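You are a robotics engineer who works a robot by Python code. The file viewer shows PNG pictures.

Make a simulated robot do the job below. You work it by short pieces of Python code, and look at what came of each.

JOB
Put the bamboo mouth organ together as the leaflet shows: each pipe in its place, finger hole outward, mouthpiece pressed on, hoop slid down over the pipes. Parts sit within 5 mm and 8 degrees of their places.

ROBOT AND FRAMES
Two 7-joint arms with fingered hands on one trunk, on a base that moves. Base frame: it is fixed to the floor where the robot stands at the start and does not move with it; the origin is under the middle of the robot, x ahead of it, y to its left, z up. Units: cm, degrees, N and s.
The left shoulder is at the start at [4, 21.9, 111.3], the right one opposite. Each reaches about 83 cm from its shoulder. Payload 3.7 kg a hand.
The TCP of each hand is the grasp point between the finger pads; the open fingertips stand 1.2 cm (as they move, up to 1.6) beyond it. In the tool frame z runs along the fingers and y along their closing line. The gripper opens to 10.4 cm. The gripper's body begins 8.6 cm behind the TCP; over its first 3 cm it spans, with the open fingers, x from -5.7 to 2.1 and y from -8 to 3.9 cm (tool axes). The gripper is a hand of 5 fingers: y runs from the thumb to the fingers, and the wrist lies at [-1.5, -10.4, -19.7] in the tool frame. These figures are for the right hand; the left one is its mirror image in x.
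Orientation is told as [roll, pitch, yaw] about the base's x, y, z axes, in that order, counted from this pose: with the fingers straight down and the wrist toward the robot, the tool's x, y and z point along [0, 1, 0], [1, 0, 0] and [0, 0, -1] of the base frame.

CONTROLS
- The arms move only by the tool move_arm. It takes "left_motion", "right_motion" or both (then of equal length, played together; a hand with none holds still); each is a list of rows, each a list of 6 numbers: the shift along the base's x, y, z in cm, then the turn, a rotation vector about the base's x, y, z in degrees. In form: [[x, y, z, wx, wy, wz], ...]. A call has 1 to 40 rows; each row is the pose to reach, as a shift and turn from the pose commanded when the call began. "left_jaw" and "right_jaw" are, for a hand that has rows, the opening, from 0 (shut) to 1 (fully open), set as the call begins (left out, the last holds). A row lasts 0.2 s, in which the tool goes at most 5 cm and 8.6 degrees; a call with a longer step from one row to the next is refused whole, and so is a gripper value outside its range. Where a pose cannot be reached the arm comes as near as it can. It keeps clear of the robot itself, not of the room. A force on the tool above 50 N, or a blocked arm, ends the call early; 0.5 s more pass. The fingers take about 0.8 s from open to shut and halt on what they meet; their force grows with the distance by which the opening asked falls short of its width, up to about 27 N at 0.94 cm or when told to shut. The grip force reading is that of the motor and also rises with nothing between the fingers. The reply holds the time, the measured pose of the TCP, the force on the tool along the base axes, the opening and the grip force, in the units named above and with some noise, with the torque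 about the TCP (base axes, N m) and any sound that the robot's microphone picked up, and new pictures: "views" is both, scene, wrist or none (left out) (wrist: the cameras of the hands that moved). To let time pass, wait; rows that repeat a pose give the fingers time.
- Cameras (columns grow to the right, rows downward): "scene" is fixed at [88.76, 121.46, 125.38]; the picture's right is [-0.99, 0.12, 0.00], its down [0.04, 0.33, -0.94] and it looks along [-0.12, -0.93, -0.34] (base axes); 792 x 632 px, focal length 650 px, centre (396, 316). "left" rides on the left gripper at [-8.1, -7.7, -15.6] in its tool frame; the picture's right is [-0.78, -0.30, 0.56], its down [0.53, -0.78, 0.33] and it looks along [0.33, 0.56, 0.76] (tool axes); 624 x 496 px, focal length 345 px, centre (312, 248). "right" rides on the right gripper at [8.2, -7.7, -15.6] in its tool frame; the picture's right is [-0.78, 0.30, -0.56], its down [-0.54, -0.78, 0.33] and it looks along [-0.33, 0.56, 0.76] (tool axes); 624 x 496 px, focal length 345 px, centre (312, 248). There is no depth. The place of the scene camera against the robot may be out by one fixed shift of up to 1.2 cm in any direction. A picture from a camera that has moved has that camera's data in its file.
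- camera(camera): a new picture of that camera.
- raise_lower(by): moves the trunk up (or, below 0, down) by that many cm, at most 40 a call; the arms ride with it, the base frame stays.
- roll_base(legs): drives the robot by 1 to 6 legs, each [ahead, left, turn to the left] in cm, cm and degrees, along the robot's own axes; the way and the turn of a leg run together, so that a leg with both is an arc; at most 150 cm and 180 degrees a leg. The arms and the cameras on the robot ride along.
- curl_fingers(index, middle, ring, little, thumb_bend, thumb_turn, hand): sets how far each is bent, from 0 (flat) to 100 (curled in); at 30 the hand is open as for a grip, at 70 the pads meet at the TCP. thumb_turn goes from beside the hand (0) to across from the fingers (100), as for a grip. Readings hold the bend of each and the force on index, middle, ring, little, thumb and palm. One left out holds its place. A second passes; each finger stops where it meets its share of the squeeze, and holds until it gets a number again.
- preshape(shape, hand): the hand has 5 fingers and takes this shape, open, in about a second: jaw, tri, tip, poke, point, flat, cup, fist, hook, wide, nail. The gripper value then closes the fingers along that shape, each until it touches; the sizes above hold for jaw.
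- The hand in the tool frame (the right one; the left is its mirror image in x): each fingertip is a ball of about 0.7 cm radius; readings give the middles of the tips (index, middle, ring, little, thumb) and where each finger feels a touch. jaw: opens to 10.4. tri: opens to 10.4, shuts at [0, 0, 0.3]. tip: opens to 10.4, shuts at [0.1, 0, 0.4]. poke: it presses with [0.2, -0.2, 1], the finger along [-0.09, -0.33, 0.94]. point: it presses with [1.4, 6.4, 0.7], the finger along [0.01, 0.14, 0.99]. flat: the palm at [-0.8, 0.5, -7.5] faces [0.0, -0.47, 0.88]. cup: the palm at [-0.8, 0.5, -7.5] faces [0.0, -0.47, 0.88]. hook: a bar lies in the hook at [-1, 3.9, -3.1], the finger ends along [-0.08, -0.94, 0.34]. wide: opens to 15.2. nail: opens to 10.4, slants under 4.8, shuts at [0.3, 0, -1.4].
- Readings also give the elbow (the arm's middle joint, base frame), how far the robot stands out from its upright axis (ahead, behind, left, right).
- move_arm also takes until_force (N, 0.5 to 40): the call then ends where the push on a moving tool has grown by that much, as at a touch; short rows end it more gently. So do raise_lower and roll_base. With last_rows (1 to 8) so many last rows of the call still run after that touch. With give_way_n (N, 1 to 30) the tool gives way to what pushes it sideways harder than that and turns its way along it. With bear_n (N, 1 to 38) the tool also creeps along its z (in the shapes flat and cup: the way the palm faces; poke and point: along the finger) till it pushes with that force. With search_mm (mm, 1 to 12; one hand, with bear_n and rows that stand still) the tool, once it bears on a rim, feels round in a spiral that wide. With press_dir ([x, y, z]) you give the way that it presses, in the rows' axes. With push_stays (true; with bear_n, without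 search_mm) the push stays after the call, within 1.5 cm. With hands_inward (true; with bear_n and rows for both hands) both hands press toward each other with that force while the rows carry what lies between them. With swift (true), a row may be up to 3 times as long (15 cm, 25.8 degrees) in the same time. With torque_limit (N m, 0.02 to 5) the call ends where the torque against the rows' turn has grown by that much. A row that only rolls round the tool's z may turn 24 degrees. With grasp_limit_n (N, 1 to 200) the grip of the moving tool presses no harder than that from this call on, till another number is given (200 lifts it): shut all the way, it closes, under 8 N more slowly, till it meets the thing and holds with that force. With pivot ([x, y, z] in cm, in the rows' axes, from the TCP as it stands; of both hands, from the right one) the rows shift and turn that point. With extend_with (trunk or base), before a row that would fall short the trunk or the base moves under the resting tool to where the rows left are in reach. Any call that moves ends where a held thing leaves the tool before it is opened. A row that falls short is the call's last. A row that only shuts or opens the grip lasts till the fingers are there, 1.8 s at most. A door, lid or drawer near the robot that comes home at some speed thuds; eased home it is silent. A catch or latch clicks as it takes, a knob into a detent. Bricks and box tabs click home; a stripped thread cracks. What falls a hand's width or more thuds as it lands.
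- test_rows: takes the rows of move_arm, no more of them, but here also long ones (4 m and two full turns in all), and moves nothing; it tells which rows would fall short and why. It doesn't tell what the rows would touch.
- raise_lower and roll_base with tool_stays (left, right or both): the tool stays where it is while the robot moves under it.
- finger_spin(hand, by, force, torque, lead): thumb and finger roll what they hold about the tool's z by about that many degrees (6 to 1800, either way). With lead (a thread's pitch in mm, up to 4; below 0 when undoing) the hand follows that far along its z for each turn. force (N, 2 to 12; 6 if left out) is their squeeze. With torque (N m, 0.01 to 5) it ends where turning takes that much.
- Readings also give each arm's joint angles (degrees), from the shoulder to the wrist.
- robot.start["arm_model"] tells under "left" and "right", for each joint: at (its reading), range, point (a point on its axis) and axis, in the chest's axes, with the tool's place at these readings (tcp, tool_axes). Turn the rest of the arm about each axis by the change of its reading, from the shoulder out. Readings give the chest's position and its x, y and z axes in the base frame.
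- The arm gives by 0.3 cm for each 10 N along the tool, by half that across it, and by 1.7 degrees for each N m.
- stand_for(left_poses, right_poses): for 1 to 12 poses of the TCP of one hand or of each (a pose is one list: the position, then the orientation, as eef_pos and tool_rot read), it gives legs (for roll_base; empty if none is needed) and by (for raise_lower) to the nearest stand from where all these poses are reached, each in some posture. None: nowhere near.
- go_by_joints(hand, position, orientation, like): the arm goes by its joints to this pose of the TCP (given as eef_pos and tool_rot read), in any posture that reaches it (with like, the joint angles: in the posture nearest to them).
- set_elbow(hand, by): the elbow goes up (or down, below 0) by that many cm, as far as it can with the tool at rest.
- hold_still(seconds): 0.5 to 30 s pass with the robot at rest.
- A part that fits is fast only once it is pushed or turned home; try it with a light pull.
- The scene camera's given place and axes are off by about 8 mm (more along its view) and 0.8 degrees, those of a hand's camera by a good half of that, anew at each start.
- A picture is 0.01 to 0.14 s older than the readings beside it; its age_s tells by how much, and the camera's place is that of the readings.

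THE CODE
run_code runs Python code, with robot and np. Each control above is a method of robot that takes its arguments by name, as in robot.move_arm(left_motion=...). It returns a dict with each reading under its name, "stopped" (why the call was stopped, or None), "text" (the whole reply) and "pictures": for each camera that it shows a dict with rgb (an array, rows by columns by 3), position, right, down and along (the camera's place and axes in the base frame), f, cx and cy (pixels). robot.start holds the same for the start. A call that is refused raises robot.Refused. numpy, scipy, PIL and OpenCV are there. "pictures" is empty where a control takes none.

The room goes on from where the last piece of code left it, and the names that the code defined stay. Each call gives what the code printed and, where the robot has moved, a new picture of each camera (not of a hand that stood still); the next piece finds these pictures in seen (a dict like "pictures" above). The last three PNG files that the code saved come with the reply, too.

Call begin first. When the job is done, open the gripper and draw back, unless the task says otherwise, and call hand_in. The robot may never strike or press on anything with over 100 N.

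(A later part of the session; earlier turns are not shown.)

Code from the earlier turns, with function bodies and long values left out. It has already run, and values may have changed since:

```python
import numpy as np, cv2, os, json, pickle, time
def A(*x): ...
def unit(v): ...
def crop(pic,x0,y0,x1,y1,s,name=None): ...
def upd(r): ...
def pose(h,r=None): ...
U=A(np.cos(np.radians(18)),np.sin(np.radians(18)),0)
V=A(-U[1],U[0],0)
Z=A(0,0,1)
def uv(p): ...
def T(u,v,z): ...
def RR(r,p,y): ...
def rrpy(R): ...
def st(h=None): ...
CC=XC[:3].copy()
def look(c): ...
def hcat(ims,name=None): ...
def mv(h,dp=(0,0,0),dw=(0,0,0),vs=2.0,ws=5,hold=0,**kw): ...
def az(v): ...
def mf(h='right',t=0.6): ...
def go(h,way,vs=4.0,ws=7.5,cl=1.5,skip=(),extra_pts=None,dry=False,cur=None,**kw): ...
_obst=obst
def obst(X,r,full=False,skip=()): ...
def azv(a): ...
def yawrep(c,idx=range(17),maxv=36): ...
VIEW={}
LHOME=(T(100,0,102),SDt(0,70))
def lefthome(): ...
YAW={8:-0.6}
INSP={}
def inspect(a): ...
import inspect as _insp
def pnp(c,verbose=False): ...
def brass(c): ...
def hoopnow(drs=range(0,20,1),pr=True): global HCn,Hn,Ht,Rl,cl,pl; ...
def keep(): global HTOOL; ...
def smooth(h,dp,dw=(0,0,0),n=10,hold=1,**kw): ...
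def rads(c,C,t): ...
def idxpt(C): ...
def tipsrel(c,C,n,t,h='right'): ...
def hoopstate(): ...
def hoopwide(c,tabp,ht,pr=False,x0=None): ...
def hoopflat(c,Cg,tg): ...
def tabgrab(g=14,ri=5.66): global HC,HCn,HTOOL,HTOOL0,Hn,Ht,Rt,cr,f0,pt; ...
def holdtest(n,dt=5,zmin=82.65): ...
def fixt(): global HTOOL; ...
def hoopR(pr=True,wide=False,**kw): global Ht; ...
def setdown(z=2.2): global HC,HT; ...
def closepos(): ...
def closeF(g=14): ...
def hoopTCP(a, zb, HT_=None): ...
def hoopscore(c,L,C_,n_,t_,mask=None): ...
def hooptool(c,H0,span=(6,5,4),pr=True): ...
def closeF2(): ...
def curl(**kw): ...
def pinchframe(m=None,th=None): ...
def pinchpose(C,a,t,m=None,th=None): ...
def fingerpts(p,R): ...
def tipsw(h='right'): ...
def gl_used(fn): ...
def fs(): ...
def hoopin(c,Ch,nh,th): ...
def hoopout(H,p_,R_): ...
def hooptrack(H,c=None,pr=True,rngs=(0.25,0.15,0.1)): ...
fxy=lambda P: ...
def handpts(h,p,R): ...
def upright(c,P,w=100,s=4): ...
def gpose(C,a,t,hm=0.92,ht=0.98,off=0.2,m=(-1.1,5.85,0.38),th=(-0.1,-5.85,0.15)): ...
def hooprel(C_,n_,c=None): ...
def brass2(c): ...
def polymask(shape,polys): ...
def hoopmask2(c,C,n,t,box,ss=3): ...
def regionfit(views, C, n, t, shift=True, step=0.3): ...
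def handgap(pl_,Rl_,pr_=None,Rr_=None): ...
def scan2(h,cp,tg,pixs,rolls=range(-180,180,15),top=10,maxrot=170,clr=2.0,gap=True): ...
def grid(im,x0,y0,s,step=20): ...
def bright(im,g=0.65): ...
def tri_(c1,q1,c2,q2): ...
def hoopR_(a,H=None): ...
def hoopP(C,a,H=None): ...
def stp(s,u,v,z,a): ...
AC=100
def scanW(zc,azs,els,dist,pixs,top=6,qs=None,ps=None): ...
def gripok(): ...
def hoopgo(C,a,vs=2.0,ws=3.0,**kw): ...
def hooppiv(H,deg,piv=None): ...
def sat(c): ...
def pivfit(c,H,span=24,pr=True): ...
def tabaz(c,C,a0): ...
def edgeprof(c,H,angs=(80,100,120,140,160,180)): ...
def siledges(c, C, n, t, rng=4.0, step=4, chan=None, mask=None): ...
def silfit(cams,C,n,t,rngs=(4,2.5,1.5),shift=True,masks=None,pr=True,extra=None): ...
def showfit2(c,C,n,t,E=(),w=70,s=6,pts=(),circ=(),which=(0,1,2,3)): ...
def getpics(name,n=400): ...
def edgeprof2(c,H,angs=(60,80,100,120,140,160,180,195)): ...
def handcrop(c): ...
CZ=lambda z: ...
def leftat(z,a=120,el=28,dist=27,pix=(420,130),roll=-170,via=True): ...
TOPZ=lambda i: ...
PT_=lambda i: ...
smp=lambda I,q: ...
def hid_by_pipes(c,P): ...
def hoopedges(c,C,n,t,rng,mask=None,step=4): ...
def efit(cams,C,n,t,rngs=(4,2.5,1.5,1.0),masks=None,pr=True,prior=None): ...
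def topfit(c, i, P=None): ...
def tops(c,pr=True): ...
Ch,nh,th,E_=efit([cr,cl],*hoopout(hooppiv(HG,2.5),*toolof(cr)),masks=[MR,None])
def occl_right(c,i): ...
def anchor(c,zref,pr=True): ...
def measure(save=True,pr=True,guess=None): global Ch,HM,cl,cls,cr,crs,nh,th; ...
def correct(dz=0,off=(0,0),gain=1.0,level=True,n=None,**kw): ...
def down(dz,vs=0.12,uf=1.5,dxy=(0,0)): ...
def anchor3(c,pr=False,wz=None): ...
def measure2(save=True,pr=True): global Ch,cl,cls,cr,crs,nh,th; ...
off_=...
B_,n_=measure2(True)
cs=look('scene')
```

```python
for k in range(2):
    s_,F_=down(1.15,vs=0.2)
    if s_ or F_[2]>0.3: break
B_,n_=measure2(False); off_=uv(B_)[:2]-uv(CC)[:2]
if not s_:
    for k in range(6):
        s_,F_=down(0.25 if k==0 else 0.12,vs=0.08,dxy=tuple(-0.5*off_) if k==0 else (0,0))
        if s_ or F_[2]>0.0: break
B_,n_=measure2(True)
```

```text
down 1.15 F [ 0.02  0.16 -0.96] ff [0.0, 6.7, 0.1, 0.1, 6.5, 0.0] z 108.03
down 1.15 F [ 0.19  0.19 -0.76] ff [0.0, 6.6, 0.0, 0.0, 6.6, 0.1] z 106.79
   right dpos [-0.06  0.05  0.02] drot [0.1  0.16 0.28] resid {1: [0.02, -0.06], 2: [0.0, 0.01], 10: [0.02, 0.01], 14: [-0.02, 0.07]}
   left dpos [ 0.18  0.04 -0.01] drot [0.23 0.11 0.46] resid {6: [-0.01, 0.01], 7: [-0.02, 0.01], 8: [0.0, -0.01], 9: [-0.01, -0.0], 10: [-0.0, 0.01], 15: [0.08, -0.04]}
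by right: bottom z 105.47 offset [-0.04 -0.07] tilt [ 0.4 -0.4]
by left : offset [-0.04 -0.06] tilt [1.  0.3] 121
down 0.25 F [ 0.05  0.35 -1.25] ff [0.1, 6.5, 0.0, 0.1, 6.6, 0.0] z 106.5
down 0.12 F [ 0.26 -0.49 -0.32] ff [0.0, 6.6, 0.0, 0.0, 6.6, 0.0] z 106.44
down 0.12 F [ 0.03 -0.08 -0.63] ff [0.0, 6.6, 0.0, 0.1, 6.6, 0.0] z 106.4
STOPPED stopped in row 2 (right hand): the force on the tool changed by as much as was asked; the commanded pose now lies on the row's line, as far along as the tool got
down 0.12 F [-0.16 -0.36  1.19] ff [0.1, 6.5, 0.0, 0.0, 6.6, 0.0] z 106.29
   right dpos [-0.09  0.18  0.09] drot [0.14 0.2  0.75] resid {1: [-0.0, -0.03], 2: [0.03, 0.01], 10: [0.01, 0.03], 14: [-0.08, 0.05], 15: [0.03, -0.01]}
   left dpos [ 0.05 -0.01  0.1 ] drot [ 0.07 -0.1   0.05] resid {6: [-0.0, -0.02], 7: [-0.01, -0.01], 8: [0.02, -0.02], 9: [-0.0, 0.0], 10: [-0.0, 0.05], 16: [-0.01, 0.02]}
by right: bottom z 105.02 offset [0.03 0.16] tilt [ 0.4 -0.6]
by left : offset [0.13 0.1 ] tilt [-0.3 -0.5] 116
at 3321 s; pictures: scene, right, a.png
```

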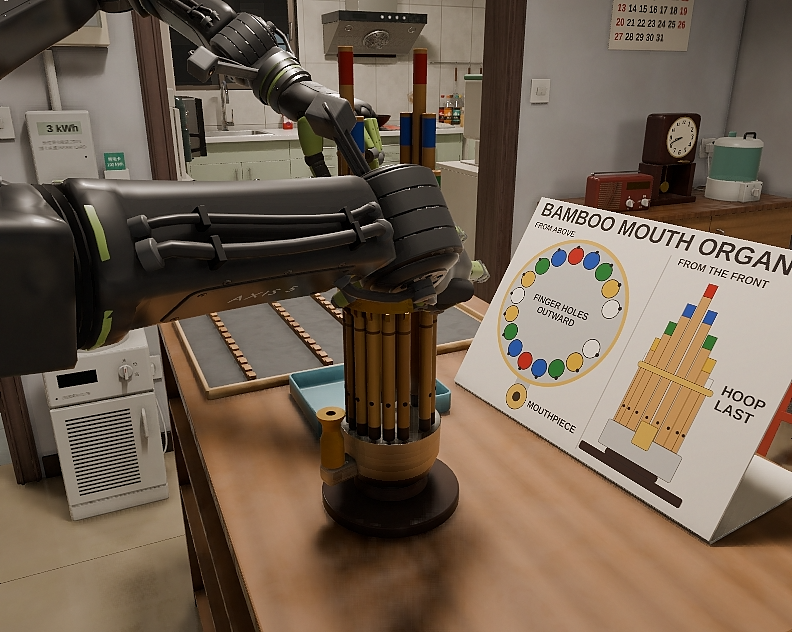

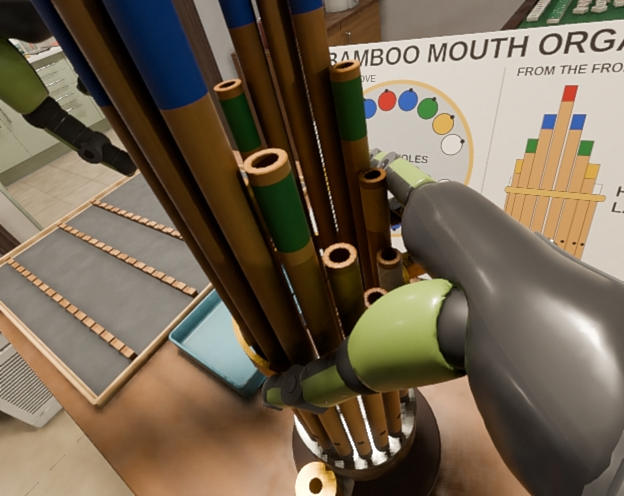

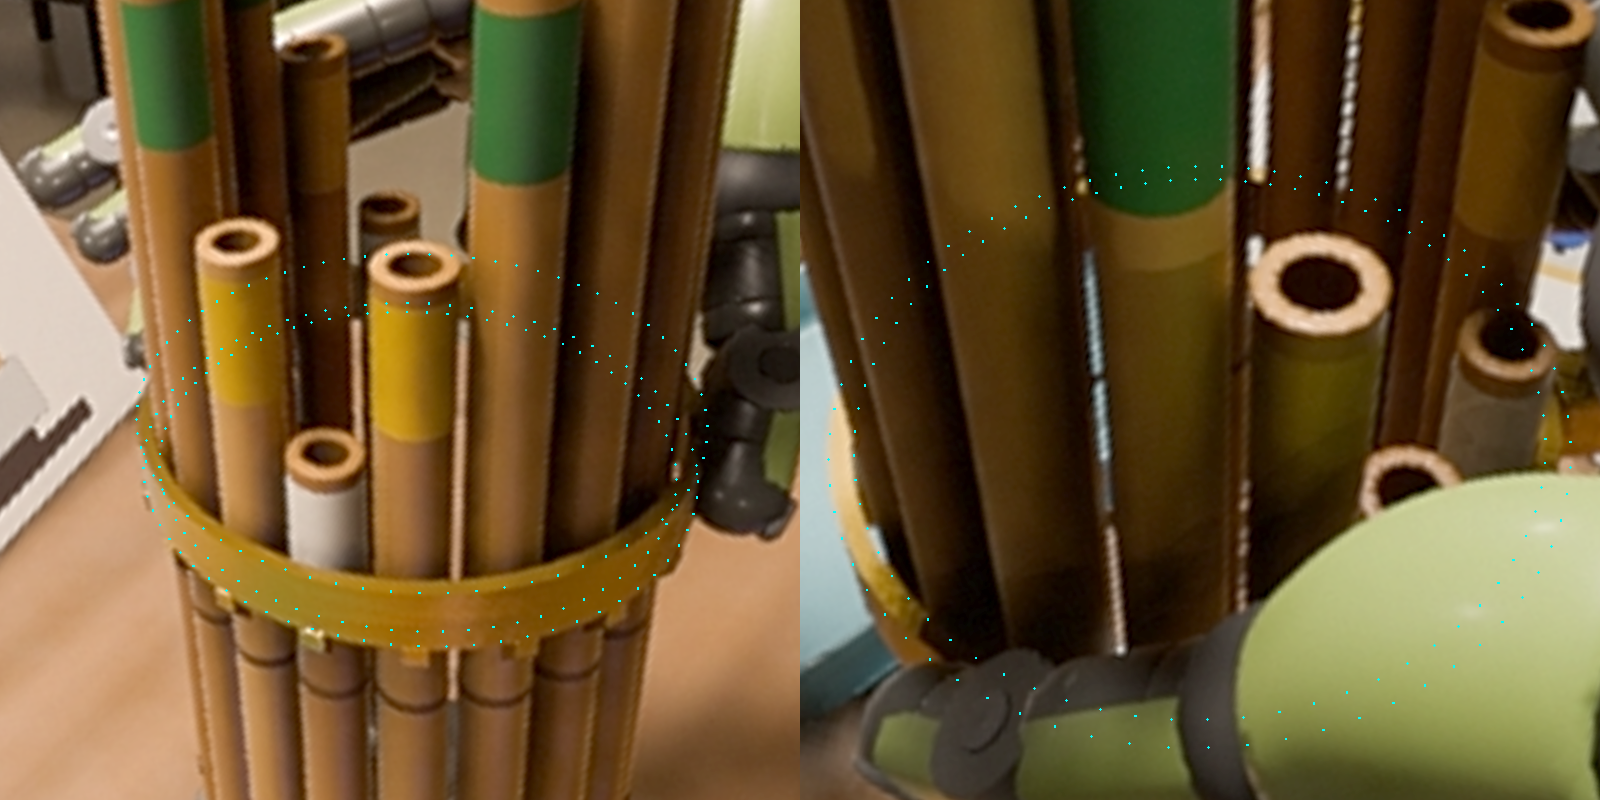

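```python
r=upd(robot.curl_fingers(hand='right',middle=21,thumb_bend=15)); fs(); print(mf('right',1.0)); fs()
cl=look('left'); cr=look('right')
hcat([upright(cl,Ch,100,4)[0],upright(cr,Ch,100,4)[0]],'/tmp/a.png')
```

```text
tips [-1.08, 7.42, -0.02] [-0.57, -5.28, 0.27] bend 21.0 33.0 100.0 ff 0.0 0.1 touch [[-1.12, 6.44, 0.17], [0.42, -3.62, -0.21]] F [-0.04, 0.11, -0.13]
[-0.06  0.11 -0.02]
   tips [-1.08, 7.42, -0.02] [-0.57, -5.28, 0.27] bend 21.0 33.0 100.0 ff 0.0 0.0 touch [[-1.12, 6.44, 0.17], [0.42, -3.62, -0.21]] F [-0.06, 0.11, -0.02]
at 3323 s; pictures: scene, right, a.png
```

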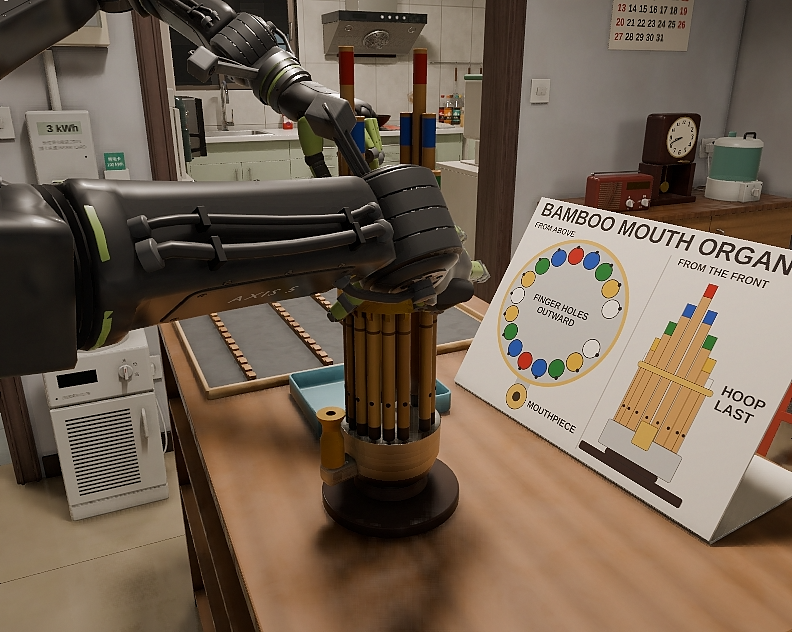

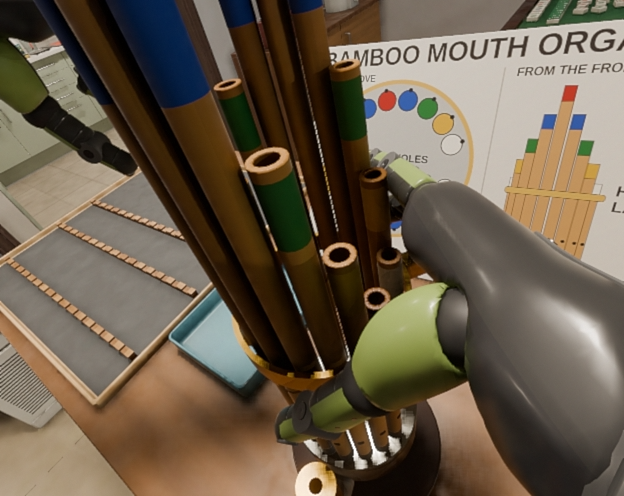

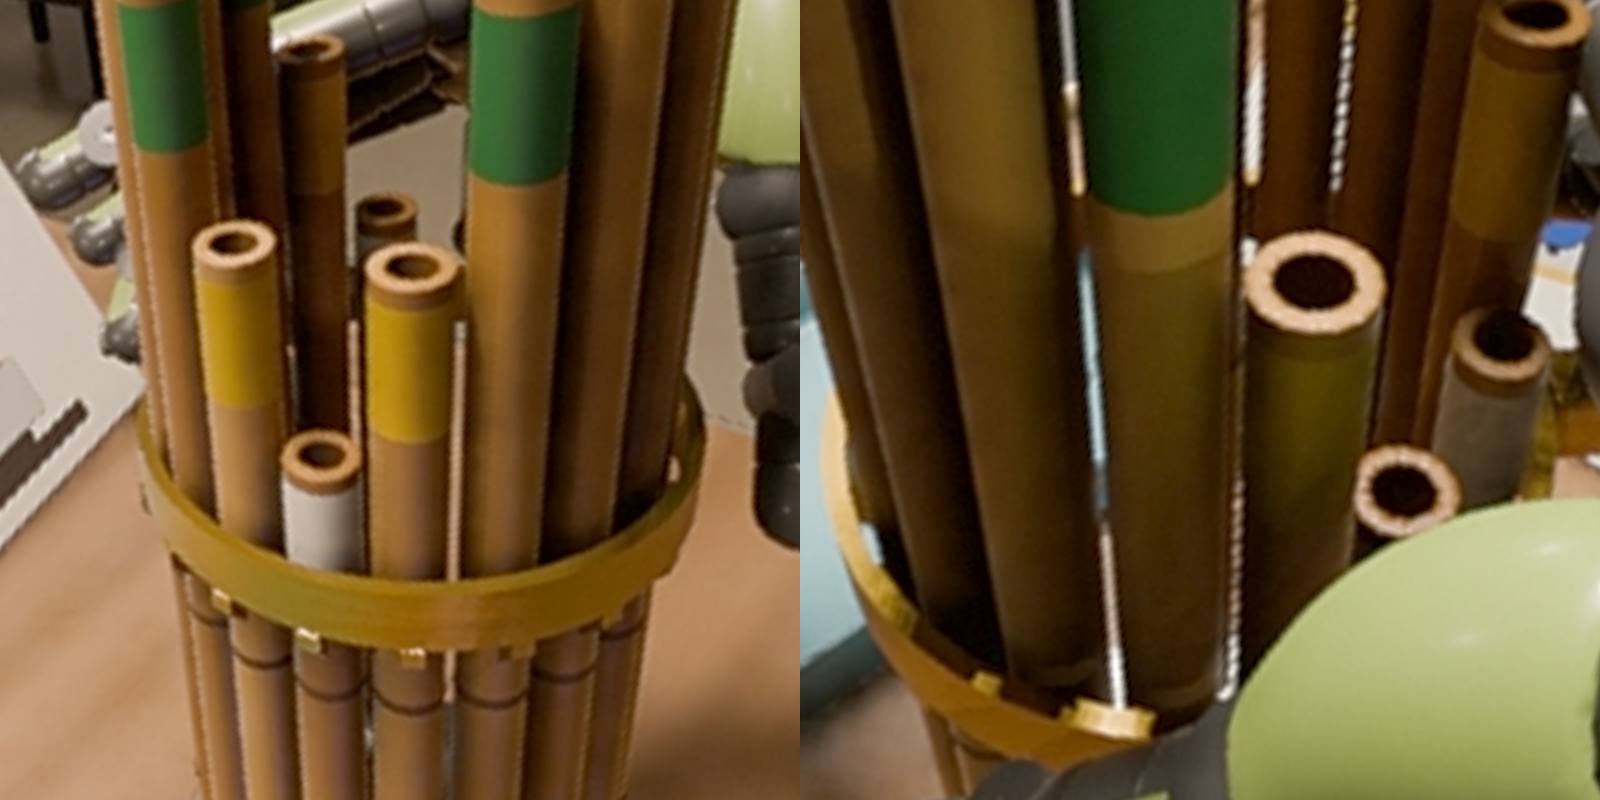

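```python
r=upd(robot.curl_fingers(hand='right',thumb_bend=20)); fs()
r=mv('right',Z*1.6-azv(AC)*0.5,vs=0.4,until_force=2); print(r['right_finger forces'])
r=mv('right',Z*3-azv(AC)*12,vs=0.8,until_force=2.5); print(r['right_finger forces']); st()
cl=look('left'); cr=look('right'); cs=look('scene')
```

```text
tips [-1.08, 7.42, -0.02] [-0.67, -6.71, -0.19] bend 21.0 26.0 100.0 ff 0.0 0.0 touch [[-1.12, 6.44, 0.17], [0.42, -3.62, -0.21]] F [-0.15, -0.23, -0.18]
[0.0, 0.0, 0.0, 0.0, 0.0, 0.0]
[0.0, 0.0, 0.0, 0.0, 0.1, 0.0]
left uv [ 95.43  17.79 112.51] rpy [ -1.2 -18.  -53.1] F [ 0.5 -0.1  0.7] op 3.29 q [ 123   17 -123   99   78  -16   50] elb [116. -21. 139.]
right uv [ 96.82  45.97 110.76] rpy [50.5 -6.8 15.8] F [-0.5 -0.5 -0.4] op 15.07 q [ 66  73 -62  72 142 -67 -16] elb [133.  61. 119.]
at 3330 s; pictures: scene, right
```

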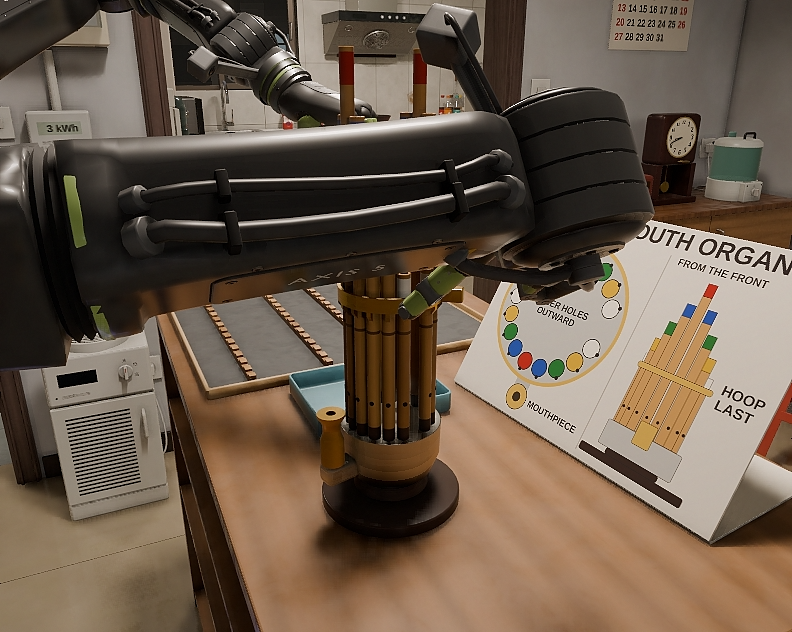

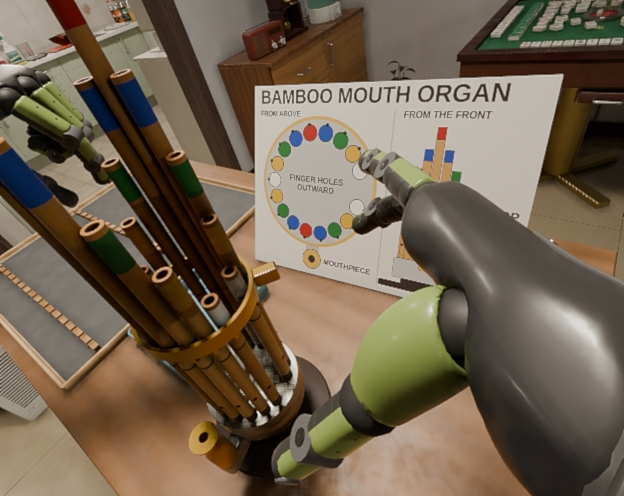

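```python
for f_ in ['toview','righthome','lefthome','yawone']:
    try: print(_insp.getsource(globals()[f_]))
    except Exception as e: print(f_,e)
TAB=CZ(105.7)+6.2*unit(th*A(1,1,0)); print('tab az',az(th),uv(TAB))
_obst_prev=_obst
def _obst(X,r,full=False,skip=()):
    c_,k=_obst_prev(X,r,full,skip); X=np.atleast_2d(X); rr=np.linalg.norm(X[:,:2]-CC[:2],axis=1)
    t_=min((np.hypot(np.maximum(rr-5.3,0),np.maximum(abs(X[:,2]-105.5)-1,0))-r).min(),(np.linalg.norm(X-TAB,axis=1)-r-1.5).min())
    return (float(t_),'hoop') if t_<c_ else (c_,k)
print({a_:(h_,uv(p_).round().tolist(),np.round(rrpy(R_)).tolist()) for a_,(h_,p_,R_) in VIEW.items()}); print(YAW); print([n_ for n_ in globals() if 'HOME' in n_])
```

```text
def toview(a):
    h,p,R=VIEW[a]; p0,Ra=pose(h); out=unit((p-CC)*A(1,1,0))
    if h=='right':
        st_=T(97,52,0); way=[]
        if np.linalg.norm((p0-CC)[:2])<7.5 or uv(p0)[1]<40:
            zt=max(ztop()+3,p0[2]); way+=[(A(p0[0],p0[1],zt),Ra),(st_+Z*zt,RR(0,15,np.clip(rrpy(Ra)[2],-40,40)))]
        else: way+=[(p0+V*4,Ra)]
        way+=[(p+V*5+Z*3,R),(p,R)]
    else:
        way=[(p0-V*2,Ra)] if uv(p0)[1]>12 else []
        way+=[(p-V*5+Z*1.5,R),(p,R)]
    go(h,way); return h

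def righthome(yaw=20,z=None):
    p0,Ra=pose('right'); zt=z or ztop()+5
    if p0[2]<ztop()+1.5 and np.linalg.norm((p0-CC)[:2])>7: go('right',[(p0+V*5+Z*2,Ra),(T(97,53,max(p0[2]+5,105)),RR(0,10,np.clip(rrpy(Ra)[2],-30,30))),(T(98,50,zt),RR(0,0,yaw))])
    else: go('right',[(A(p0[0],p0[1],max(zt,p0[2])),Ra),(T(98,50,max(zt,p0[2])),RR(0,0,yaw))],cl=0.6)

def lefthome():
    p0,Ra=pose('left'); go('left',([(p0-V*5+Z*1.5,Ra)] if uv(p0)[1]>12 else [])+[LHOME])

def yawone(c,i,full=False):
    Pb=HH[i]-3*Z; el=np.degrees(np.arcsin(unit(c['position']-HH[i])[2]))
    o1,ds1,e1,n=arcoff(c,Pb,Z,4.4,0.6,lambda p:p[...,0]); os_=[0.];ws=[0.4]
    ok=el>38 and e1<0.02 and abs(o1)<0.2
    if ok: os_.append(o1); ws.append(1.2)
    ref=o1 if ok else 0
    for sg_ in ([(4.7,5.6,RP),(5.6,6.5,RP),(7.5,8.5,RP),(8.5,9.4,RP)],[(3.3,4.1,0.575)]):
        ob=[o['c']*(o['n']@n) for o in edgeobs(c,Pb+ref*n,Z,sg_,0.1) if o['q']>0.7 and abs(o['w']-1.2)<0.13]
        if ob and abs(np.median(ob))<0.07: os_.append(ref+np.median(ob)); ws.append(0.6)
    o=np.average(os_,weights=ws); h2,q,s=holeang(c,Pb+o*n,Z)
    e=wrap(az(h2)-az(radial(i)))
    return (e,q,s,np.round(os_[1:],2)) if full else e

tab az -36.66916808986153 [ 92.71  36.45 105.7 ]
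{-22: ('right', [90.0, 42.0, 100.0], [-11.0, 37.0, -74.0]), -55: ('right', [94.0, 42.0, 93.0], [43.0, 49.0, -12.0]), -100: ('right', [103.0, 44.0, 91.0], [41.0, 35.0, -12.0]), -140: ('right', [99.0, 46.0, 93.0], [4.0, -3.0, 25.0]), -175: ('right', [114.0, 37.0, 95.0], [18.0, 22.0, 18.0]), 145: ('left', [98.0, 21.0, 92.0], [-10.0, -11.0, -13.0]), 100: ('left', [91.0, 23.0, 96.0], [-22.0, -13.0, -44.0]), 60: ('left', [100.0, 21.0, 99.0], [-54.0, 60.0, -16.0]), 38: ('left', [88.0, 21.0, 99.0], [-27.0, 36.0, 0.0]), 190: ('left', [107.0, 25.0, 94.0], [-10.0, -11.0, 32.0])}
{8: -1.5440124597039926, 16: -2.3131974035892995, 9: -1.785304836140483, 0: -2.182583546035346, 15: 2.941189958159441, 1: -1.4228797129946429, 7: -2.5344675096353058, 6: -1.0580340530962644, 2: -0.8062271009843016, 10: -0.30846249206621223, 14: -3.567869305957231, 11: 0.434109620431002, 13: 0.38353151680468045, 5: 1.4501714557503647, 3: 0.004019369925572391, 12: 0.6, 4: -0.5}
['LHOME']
at 3330 s; pictures: none, as the robot has not moved
```

```python
go('right',[(T(99,52,110),RR(10,0,22))],cl=3)
r=upd(robot.preshape(shape='tip',hand='right')); r=mv('right',Z*0.1,hold=5,jaw=0.25,grasp_limit_n=200); print(r['right_shape'],r['right_opening']); st()
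for a_,(h_,p_,R_) in VIEW.items(): print(a_,h_,obst(*handpts(h_,p_,R_)))
YAW0=dict(YAW)
go('left',[LHOME],cl=3); st('left')
```

```text
tip 2.32
left uv [ 95.39  17.85 112.71] rpy [ -1.2 -18.  -53.1] F [ 0.6 -0.5 -0.5] op 3.29 q [ 123   17 -123  100   77  -16   50] elb [116. -21. 139.]
right uv [ 98.86  52.   110.15] rpy [ 9.7  0.1 22.2] F [ 0.1 -0.5 -0.2] op 2.32 q [ 77  79 -63  88 104 -70 -13] elb [136.  62. 123.]
-22 right (3.1546820067490833, 'hoop')
-55 right (3.559690845312723, 'chest')
-100 right (6.04804145793682, 'table')
-140 right (5.835726633998732, 'pipes')
-175 right (3.7017890295247624, 'stub')
145 left (5.202719719314579, 'chest')
100 left (6.403893327185837, 'pipes')
60 left (5.561547295010667, 'pipes')
38 left (8.218301141074713, 'pipes')
190 left (5.433775675834338, 'hoop')
left uv [ 99.8    0.04 102.11] rpy [ 19.9  -0.2 -90.1] F [-0.3  0.   0.5] op 3.29 q [ 110   45 -120  112  102  -29  -37] elb [120. -34. 131.]
at 3339 s; pictures: scene, right, left
```

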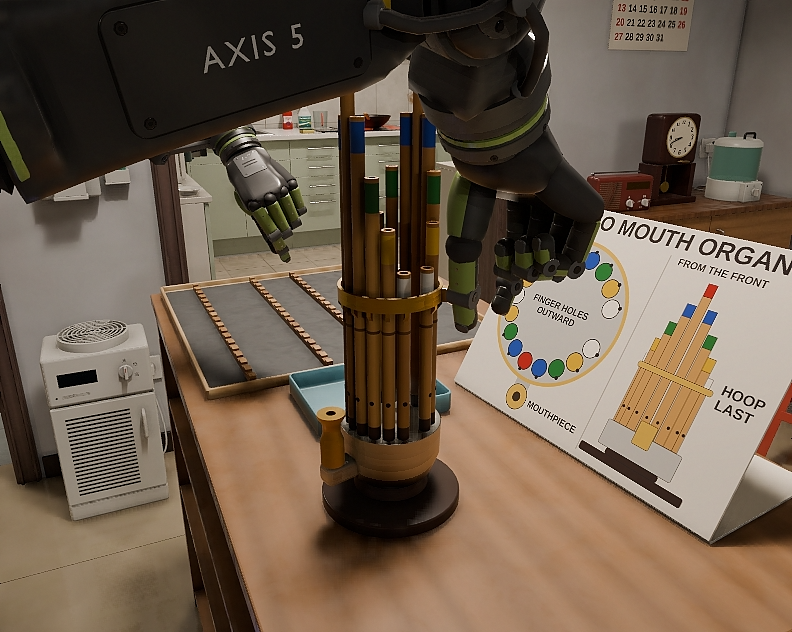

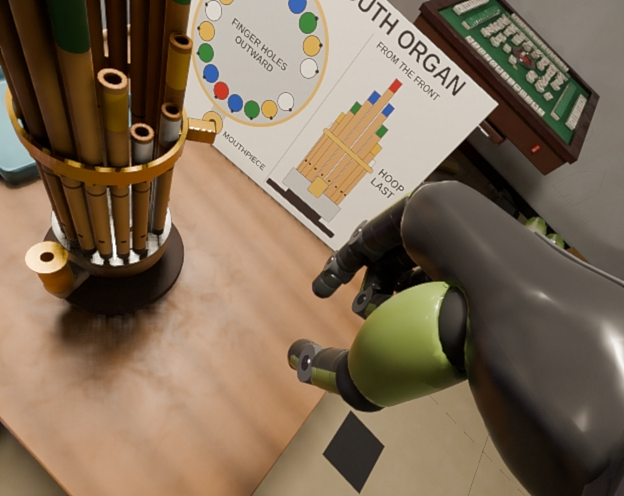

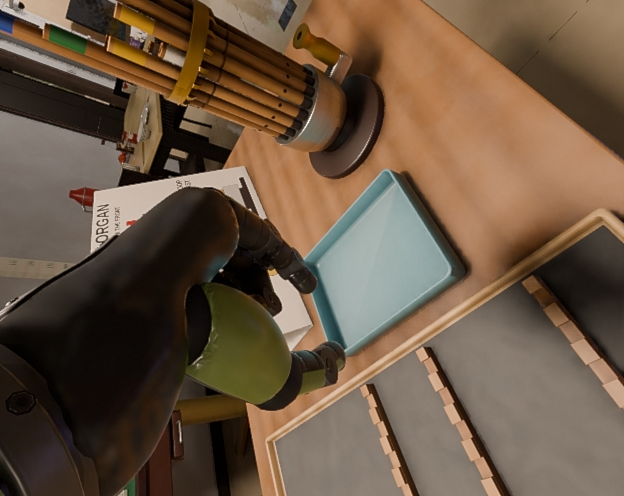

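```python
r=upd(robot.set_elbow(hand='left',by=-16)); st('left')
ims=[]
for a_ in (100,145):
    o=inspect(a_); ims.append(upright(INSP[a_],CC+Z*6,130,3)[0])
hcat(ims,'/tmp/a.png')
```

```text
left uv [ 99.8    0.05 102.08] rpy [ 19.9  -0.1 -90. ] F [-0.2  0.1  0.4] op 3.29 q [ 67  47 -65 112  81 -61 -36] elb [121. -35. 115.]
  yaw left pipe 7: -0.8 (view -30 q 0.57 s 6.94) [-0.01  0.05 -0.08]
  yaw left pipe 8: -1.2 (view -4 q 0.62 s 6.94) [ 0.02 -0.03]
  yaw left pipe 9: -1.3 (view 21 q 0.64 s 6.97) [ 0.01 -0.04]
  yaw left pipe 5: -3.7 (view -23 q 0.64 s 7.05) [-0.02  0.   -0.02]
  yaw left pipe 6: -1.5 (view 3 q 0.67 s 7.06) [-0.01 -0.01  0.06]
  yaw left pipe 7: -3.8 (view 30 q 0.62 s 7.06) [ 0.   -0.03  0.06]
at 3345 s; pictures: scene, left, a.png
```

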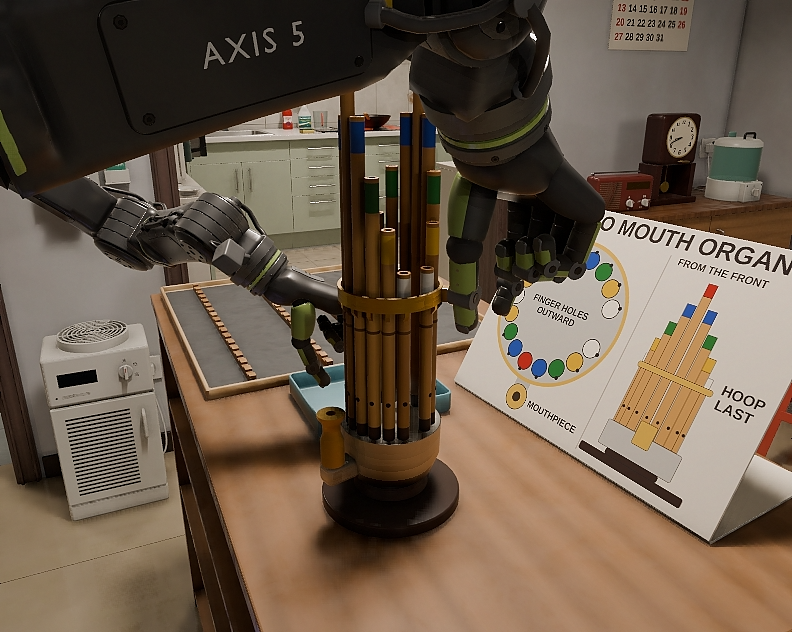

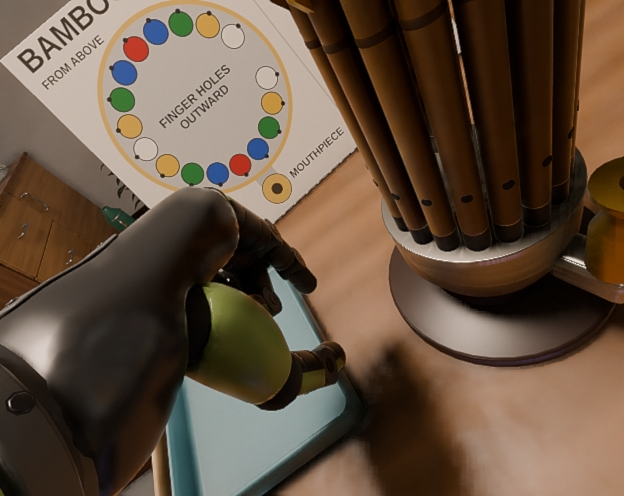

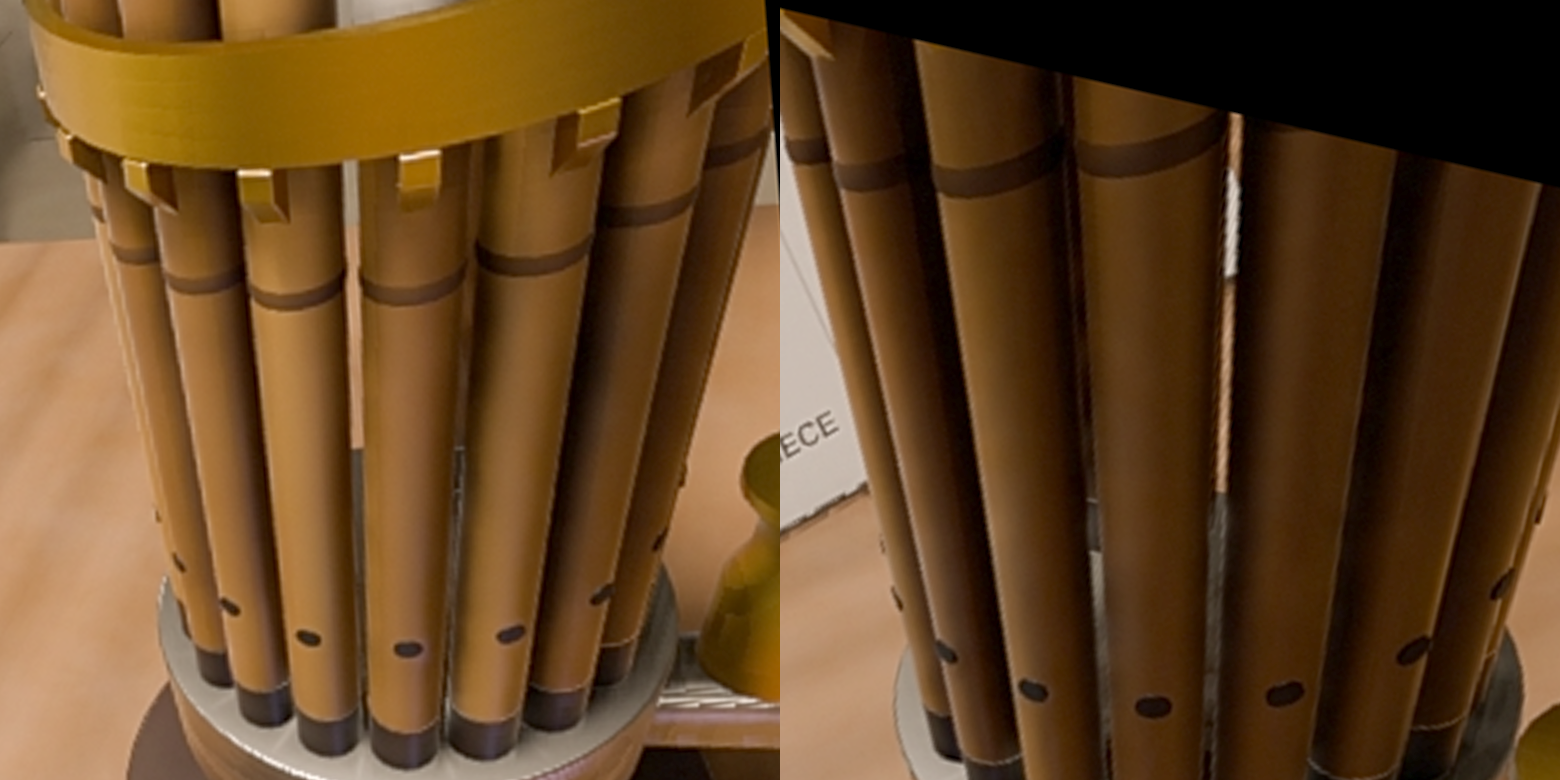

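```python
ims=[]
for a_ in (190,60,38):
    try:
        if a_==60: go('left',[(pose('left')[0]-V*5+Z*2,pose('left')[1]),(T(100,12,100),RR(-20,0,-10))])
        o=inspect(a_); ims.append(upright(INSP[a_],CC+Z*6,130,2.2)[0])
    except RuntimeError as e: print(a_,e)
hcat(ims,'/tmp/a.png'); st('left')
```

```text
yaw left pipe 3: -0.8 (view -19 q 0.74 s 6.97) [0.03 0.06 0.04]
  yaw left pipe 4: +0.9 (view 7 q 0.67 s 7.00) [0.04 0.04 0.06]
  yaw left pipe 5: +0.3 (view 34 q 0.57 s 7.05) [ 0.06 -0.  ]
  yaw left pipe 9: -2.0 (view -30 q 0.61 s 7.06) [-0.11 -0.15]
  yaw left pipe 10: -2.1 (view -5 q 0.65 s 7.08) [-0.11 -0.1  -0.12]
  yaw left pipe 11: +0.0 (view 20 q 0.60 s 7.10) [-0.11 -0.16 -0.13]
  yaw left pipe 10: +0.1 (view -29 q 0.55 s 6.86) [-0.06 -0.01 -0.12]
  yaw left pipe 11: -1.1 (view -4 q 0.60 s 6.87) [-0.07 -0.03 -0.05]
  yaw left pipe 12: +1.9 (view 21 q 0.59 s 6.94) [-0.07 -0.11 -0.11]
left uv [88.27 21.07 99.12] rpy [-26.9  35.7   0.5] F [0.5 0.2 1.1] op 3.29 q [ 84 -10 -85  26  97 -72  51] elb [112.  -6. 121.]
at 3356 s; pictures: scene, left, a.png
```

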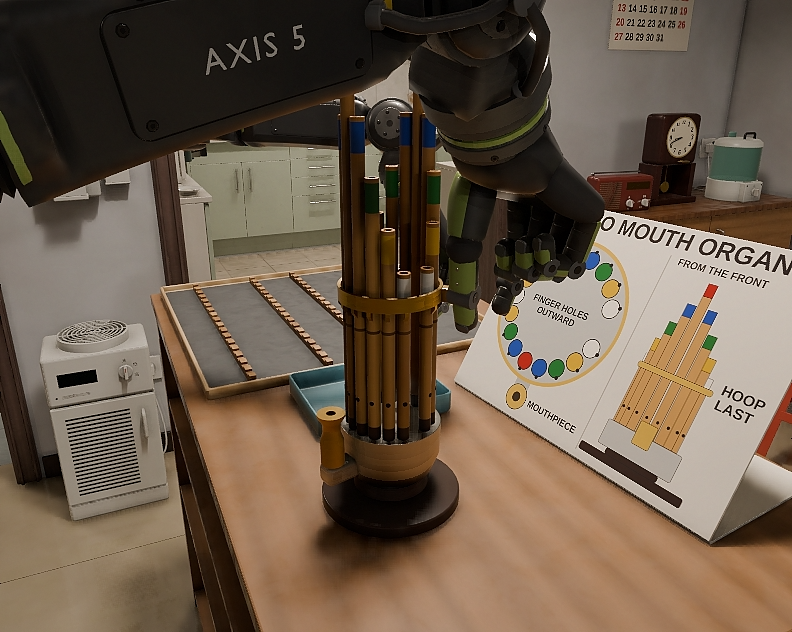

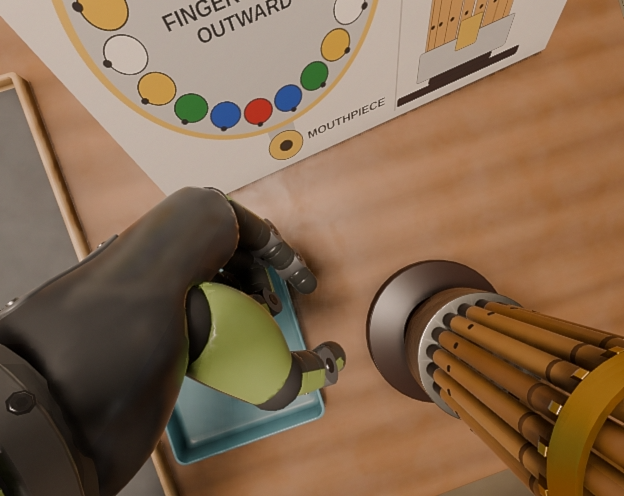

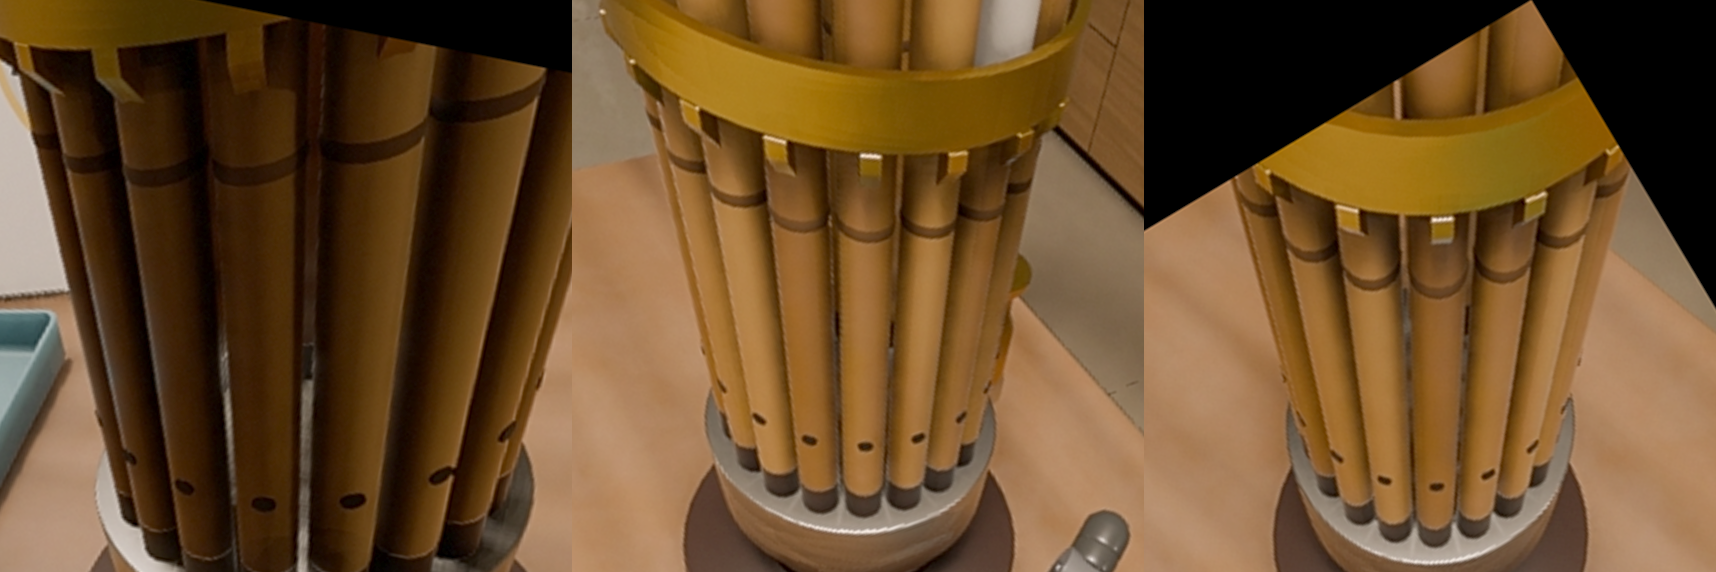

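```python
lefthome(); ims=[]
for a_ in (-140,-100,-55):
    try:
        o=inspect(a_); ims.append(upright(INSP[a_],CC+Z*6,130,2.2)[0])
    except RuntimeError as e: print(a_,e)
hcat(ims,'/tmp/a.png'); st('right')
```

```text
yaw right pipe 1: -1.9 (view -31 q 0.62 s 6.84) [-0.    0.03 -0.02]
  yaw right pipe 2: -1.5 (view -4 q 0.74 s 6.85) [-0.02 -0.01 -0.01]
  yaw right pipe 3: -1.1 (view 21 q 0.68 s 6.88) [-0.01 -0.04 -0.02]
  yaw right pipe 0: -3.3 (view -4 q 0.69 s 6.83) [-0.12 -0.12 -0.12]
  yaw right pipe 1: -2.2 (view 22 q 0.69 s 6.87) [-0.14 -0.16 -0.13]
  yaw right pipe 15: +0.1 (view -24 q 0.59 s 7.07) [-0.01  0.04  0.01]
  yaw right pipe 16: -2.4 (view 1 q 0.63 s 7.09) [-0.02 -0.01 -0.01]
right uv [93.93 41.92 92.76] rpy [ 43.6  49.  -11.7] F [-0.6 -0.1 -0.8] op 2.32 q [ 69  50 -78  49 117 -77  32] elb [122.  54. 116.]
at 3368 s; pictures: scene, right, left, a.png
```

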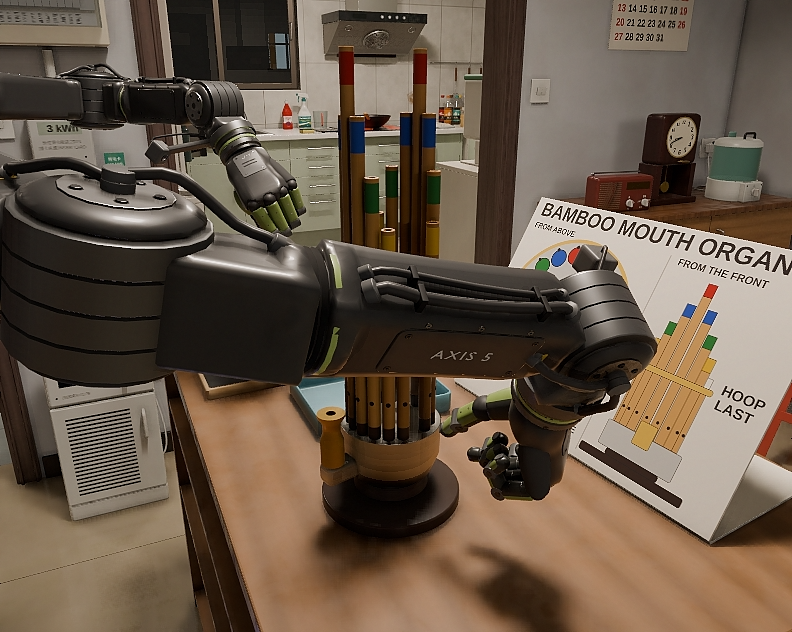

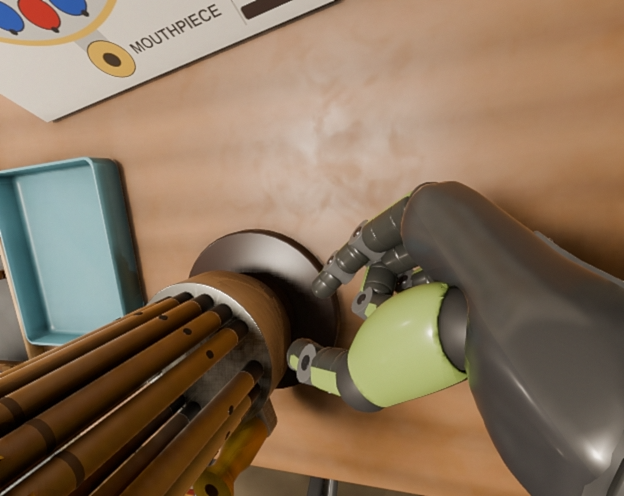

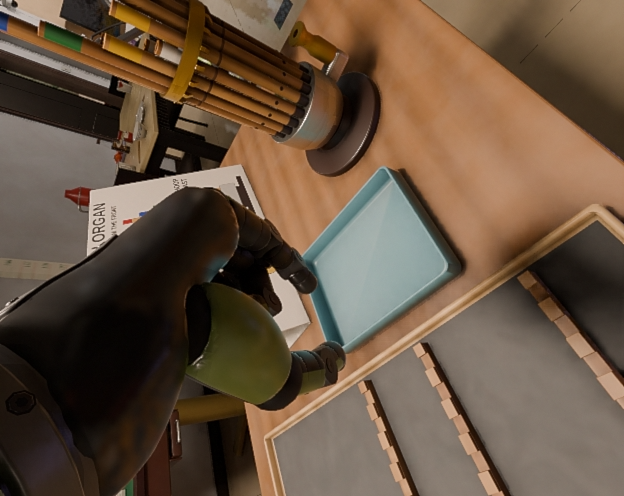

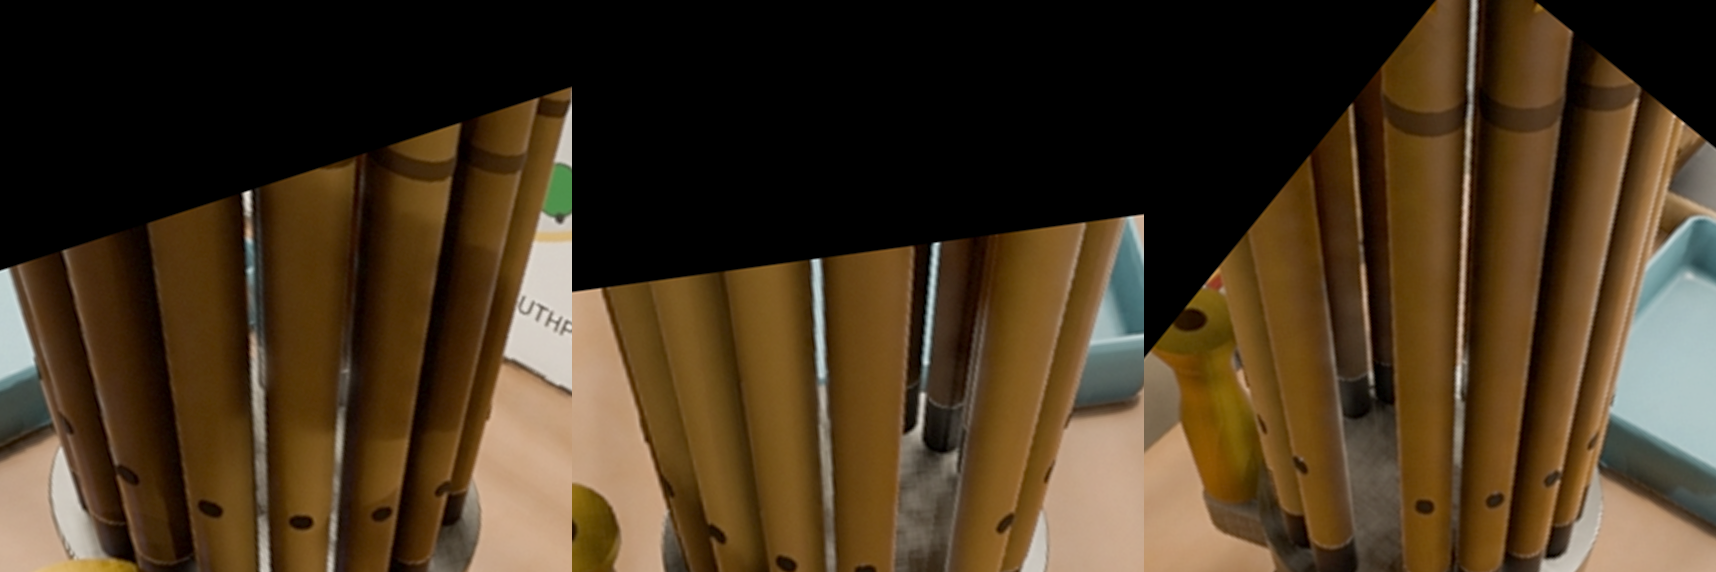

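```python
yawrep(INSP[38],(12,13,14),maxv=70); yawrep(INSP[60],(12,13),maxv=70); yawrep(INSP[-55],(13,14,15),maxv=72)
p0,Ra=pose('right'); go('right',[(p0+V*6+Z*2,Ra),(T(100,54,104),RR(10,10,10))],cl=2); st('right')
print({i:round(YAW[i],1) for i in range(17)})
```

```text
yaw left pipe 12: +1.9 (view 21 q 0.59 s 6.94) [-0.07 -0.11 -0.11]
  yaw left pipe 13: -5.4 (view 46 q 0.41 s 6.92) [-0.05]
  yaw left pipe 14: -13.9 (view 69 q 0.11 s 6.68) []
  yaw left pipe 12: -0.0 (view 44 q 0.51 s 7.12) [-0.09 -0.15 -0.1 ]
  yaw left pipe 13: +90.9 (view 67 q 0.17 s 5.88) []
  yaw right pipe 13: -5.6 (view -71 q 0.29 s 7.00) []
  yaw right pipe 14: -1.2 (view -48 q 0.49 s 6.99) [-0.01]
  yaw right pipe 15: +0.1 (view -24 q 0.59 s 7.07) [-0.01  0.04  0.01]
right uv [100.24  54.08 104.  ] rpy [10.   9.7 10.3] F [0.1 0.1 0. ] op 2.32 q [ 79  80 -74  87  98 -68  -1] elb [136.  62. 123.]
{0: -3.3, 1: -2.2, 2: -1.5, 3: -1.1, 4: 0.9, 5: 0.3, 6: -1.5, 7: -3.8, 8: -1.2, 9: -2.0, 10: 0.1, 11: -1.1, 12: 1.9, 13: 0.4, 14: -3.6, 15: 0.1, 16: -2.4}
at 3371 s; pictures: scene, right
```

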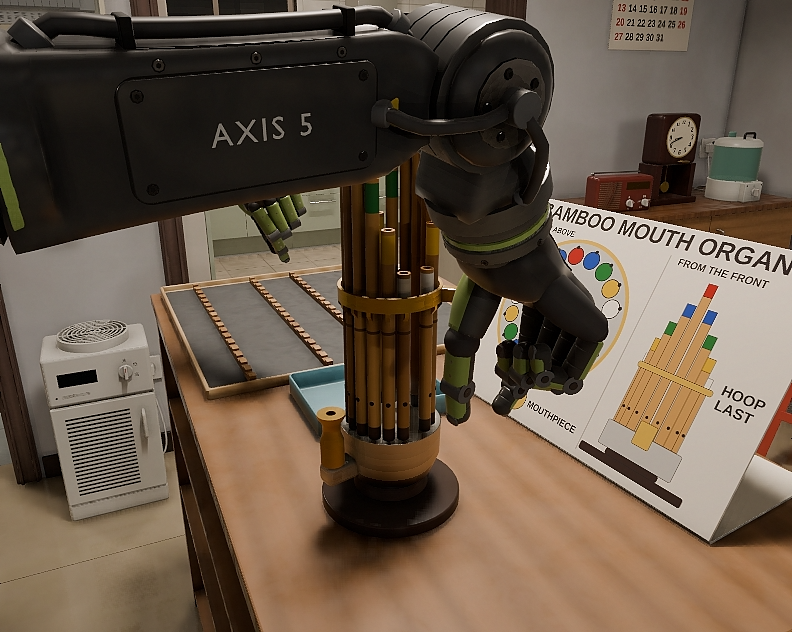

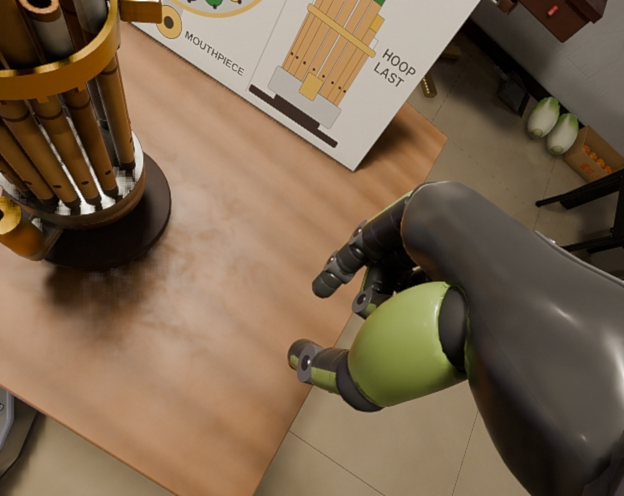

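```python
h_,p_,R_=VIEW[-22]; VIEW[-23]=(h_,p_+V*1.2-U*1.0,R_); print(obst(*handpts(h_,*VIEW[-23][1:])))
p_=VIEW[-23][1]
go('right',[(p_+V*7+Z*3,R_)],cl=2.5); go('right',[(p_,R_)],cl=2.5,vs=1.5,until_force=4); st('right')
c_=pnp(look('right')); INSP[-23]=c_; o=yawrep(c_,maxv=45)
upright(c_,CC+Z*6,130,3)[0].save('/tmp/a.png')
```

```text
(4.532001710121303, 'hoop')
right uv [88.76 43.26 99.6 ] rpy [-11.   37.  -73.3] F [ 0.7  0.  -0.8] op 2.32 q [ 86  32 -83  38  81 -99  71] elb [115.  46. 122.]
  yaw right pipe 13: +3.6 (view -33 q 0.56 s 6.78) [-0.   -0.04]
  yaw right pipe 14: -2.6 (view -9 q 0.59 s 6.80) [-0.02  0.04]
  yaw right pipe 15: +4.0 (view 14 q 0.60 s 6.87) [ 0.02 -0.03 -0.04]
  yaw right pipe 16: -5.1 (view 38 q 0.54 s 6.88) [0.03]
at 3378 s; pictures: scene, right, a.png
```

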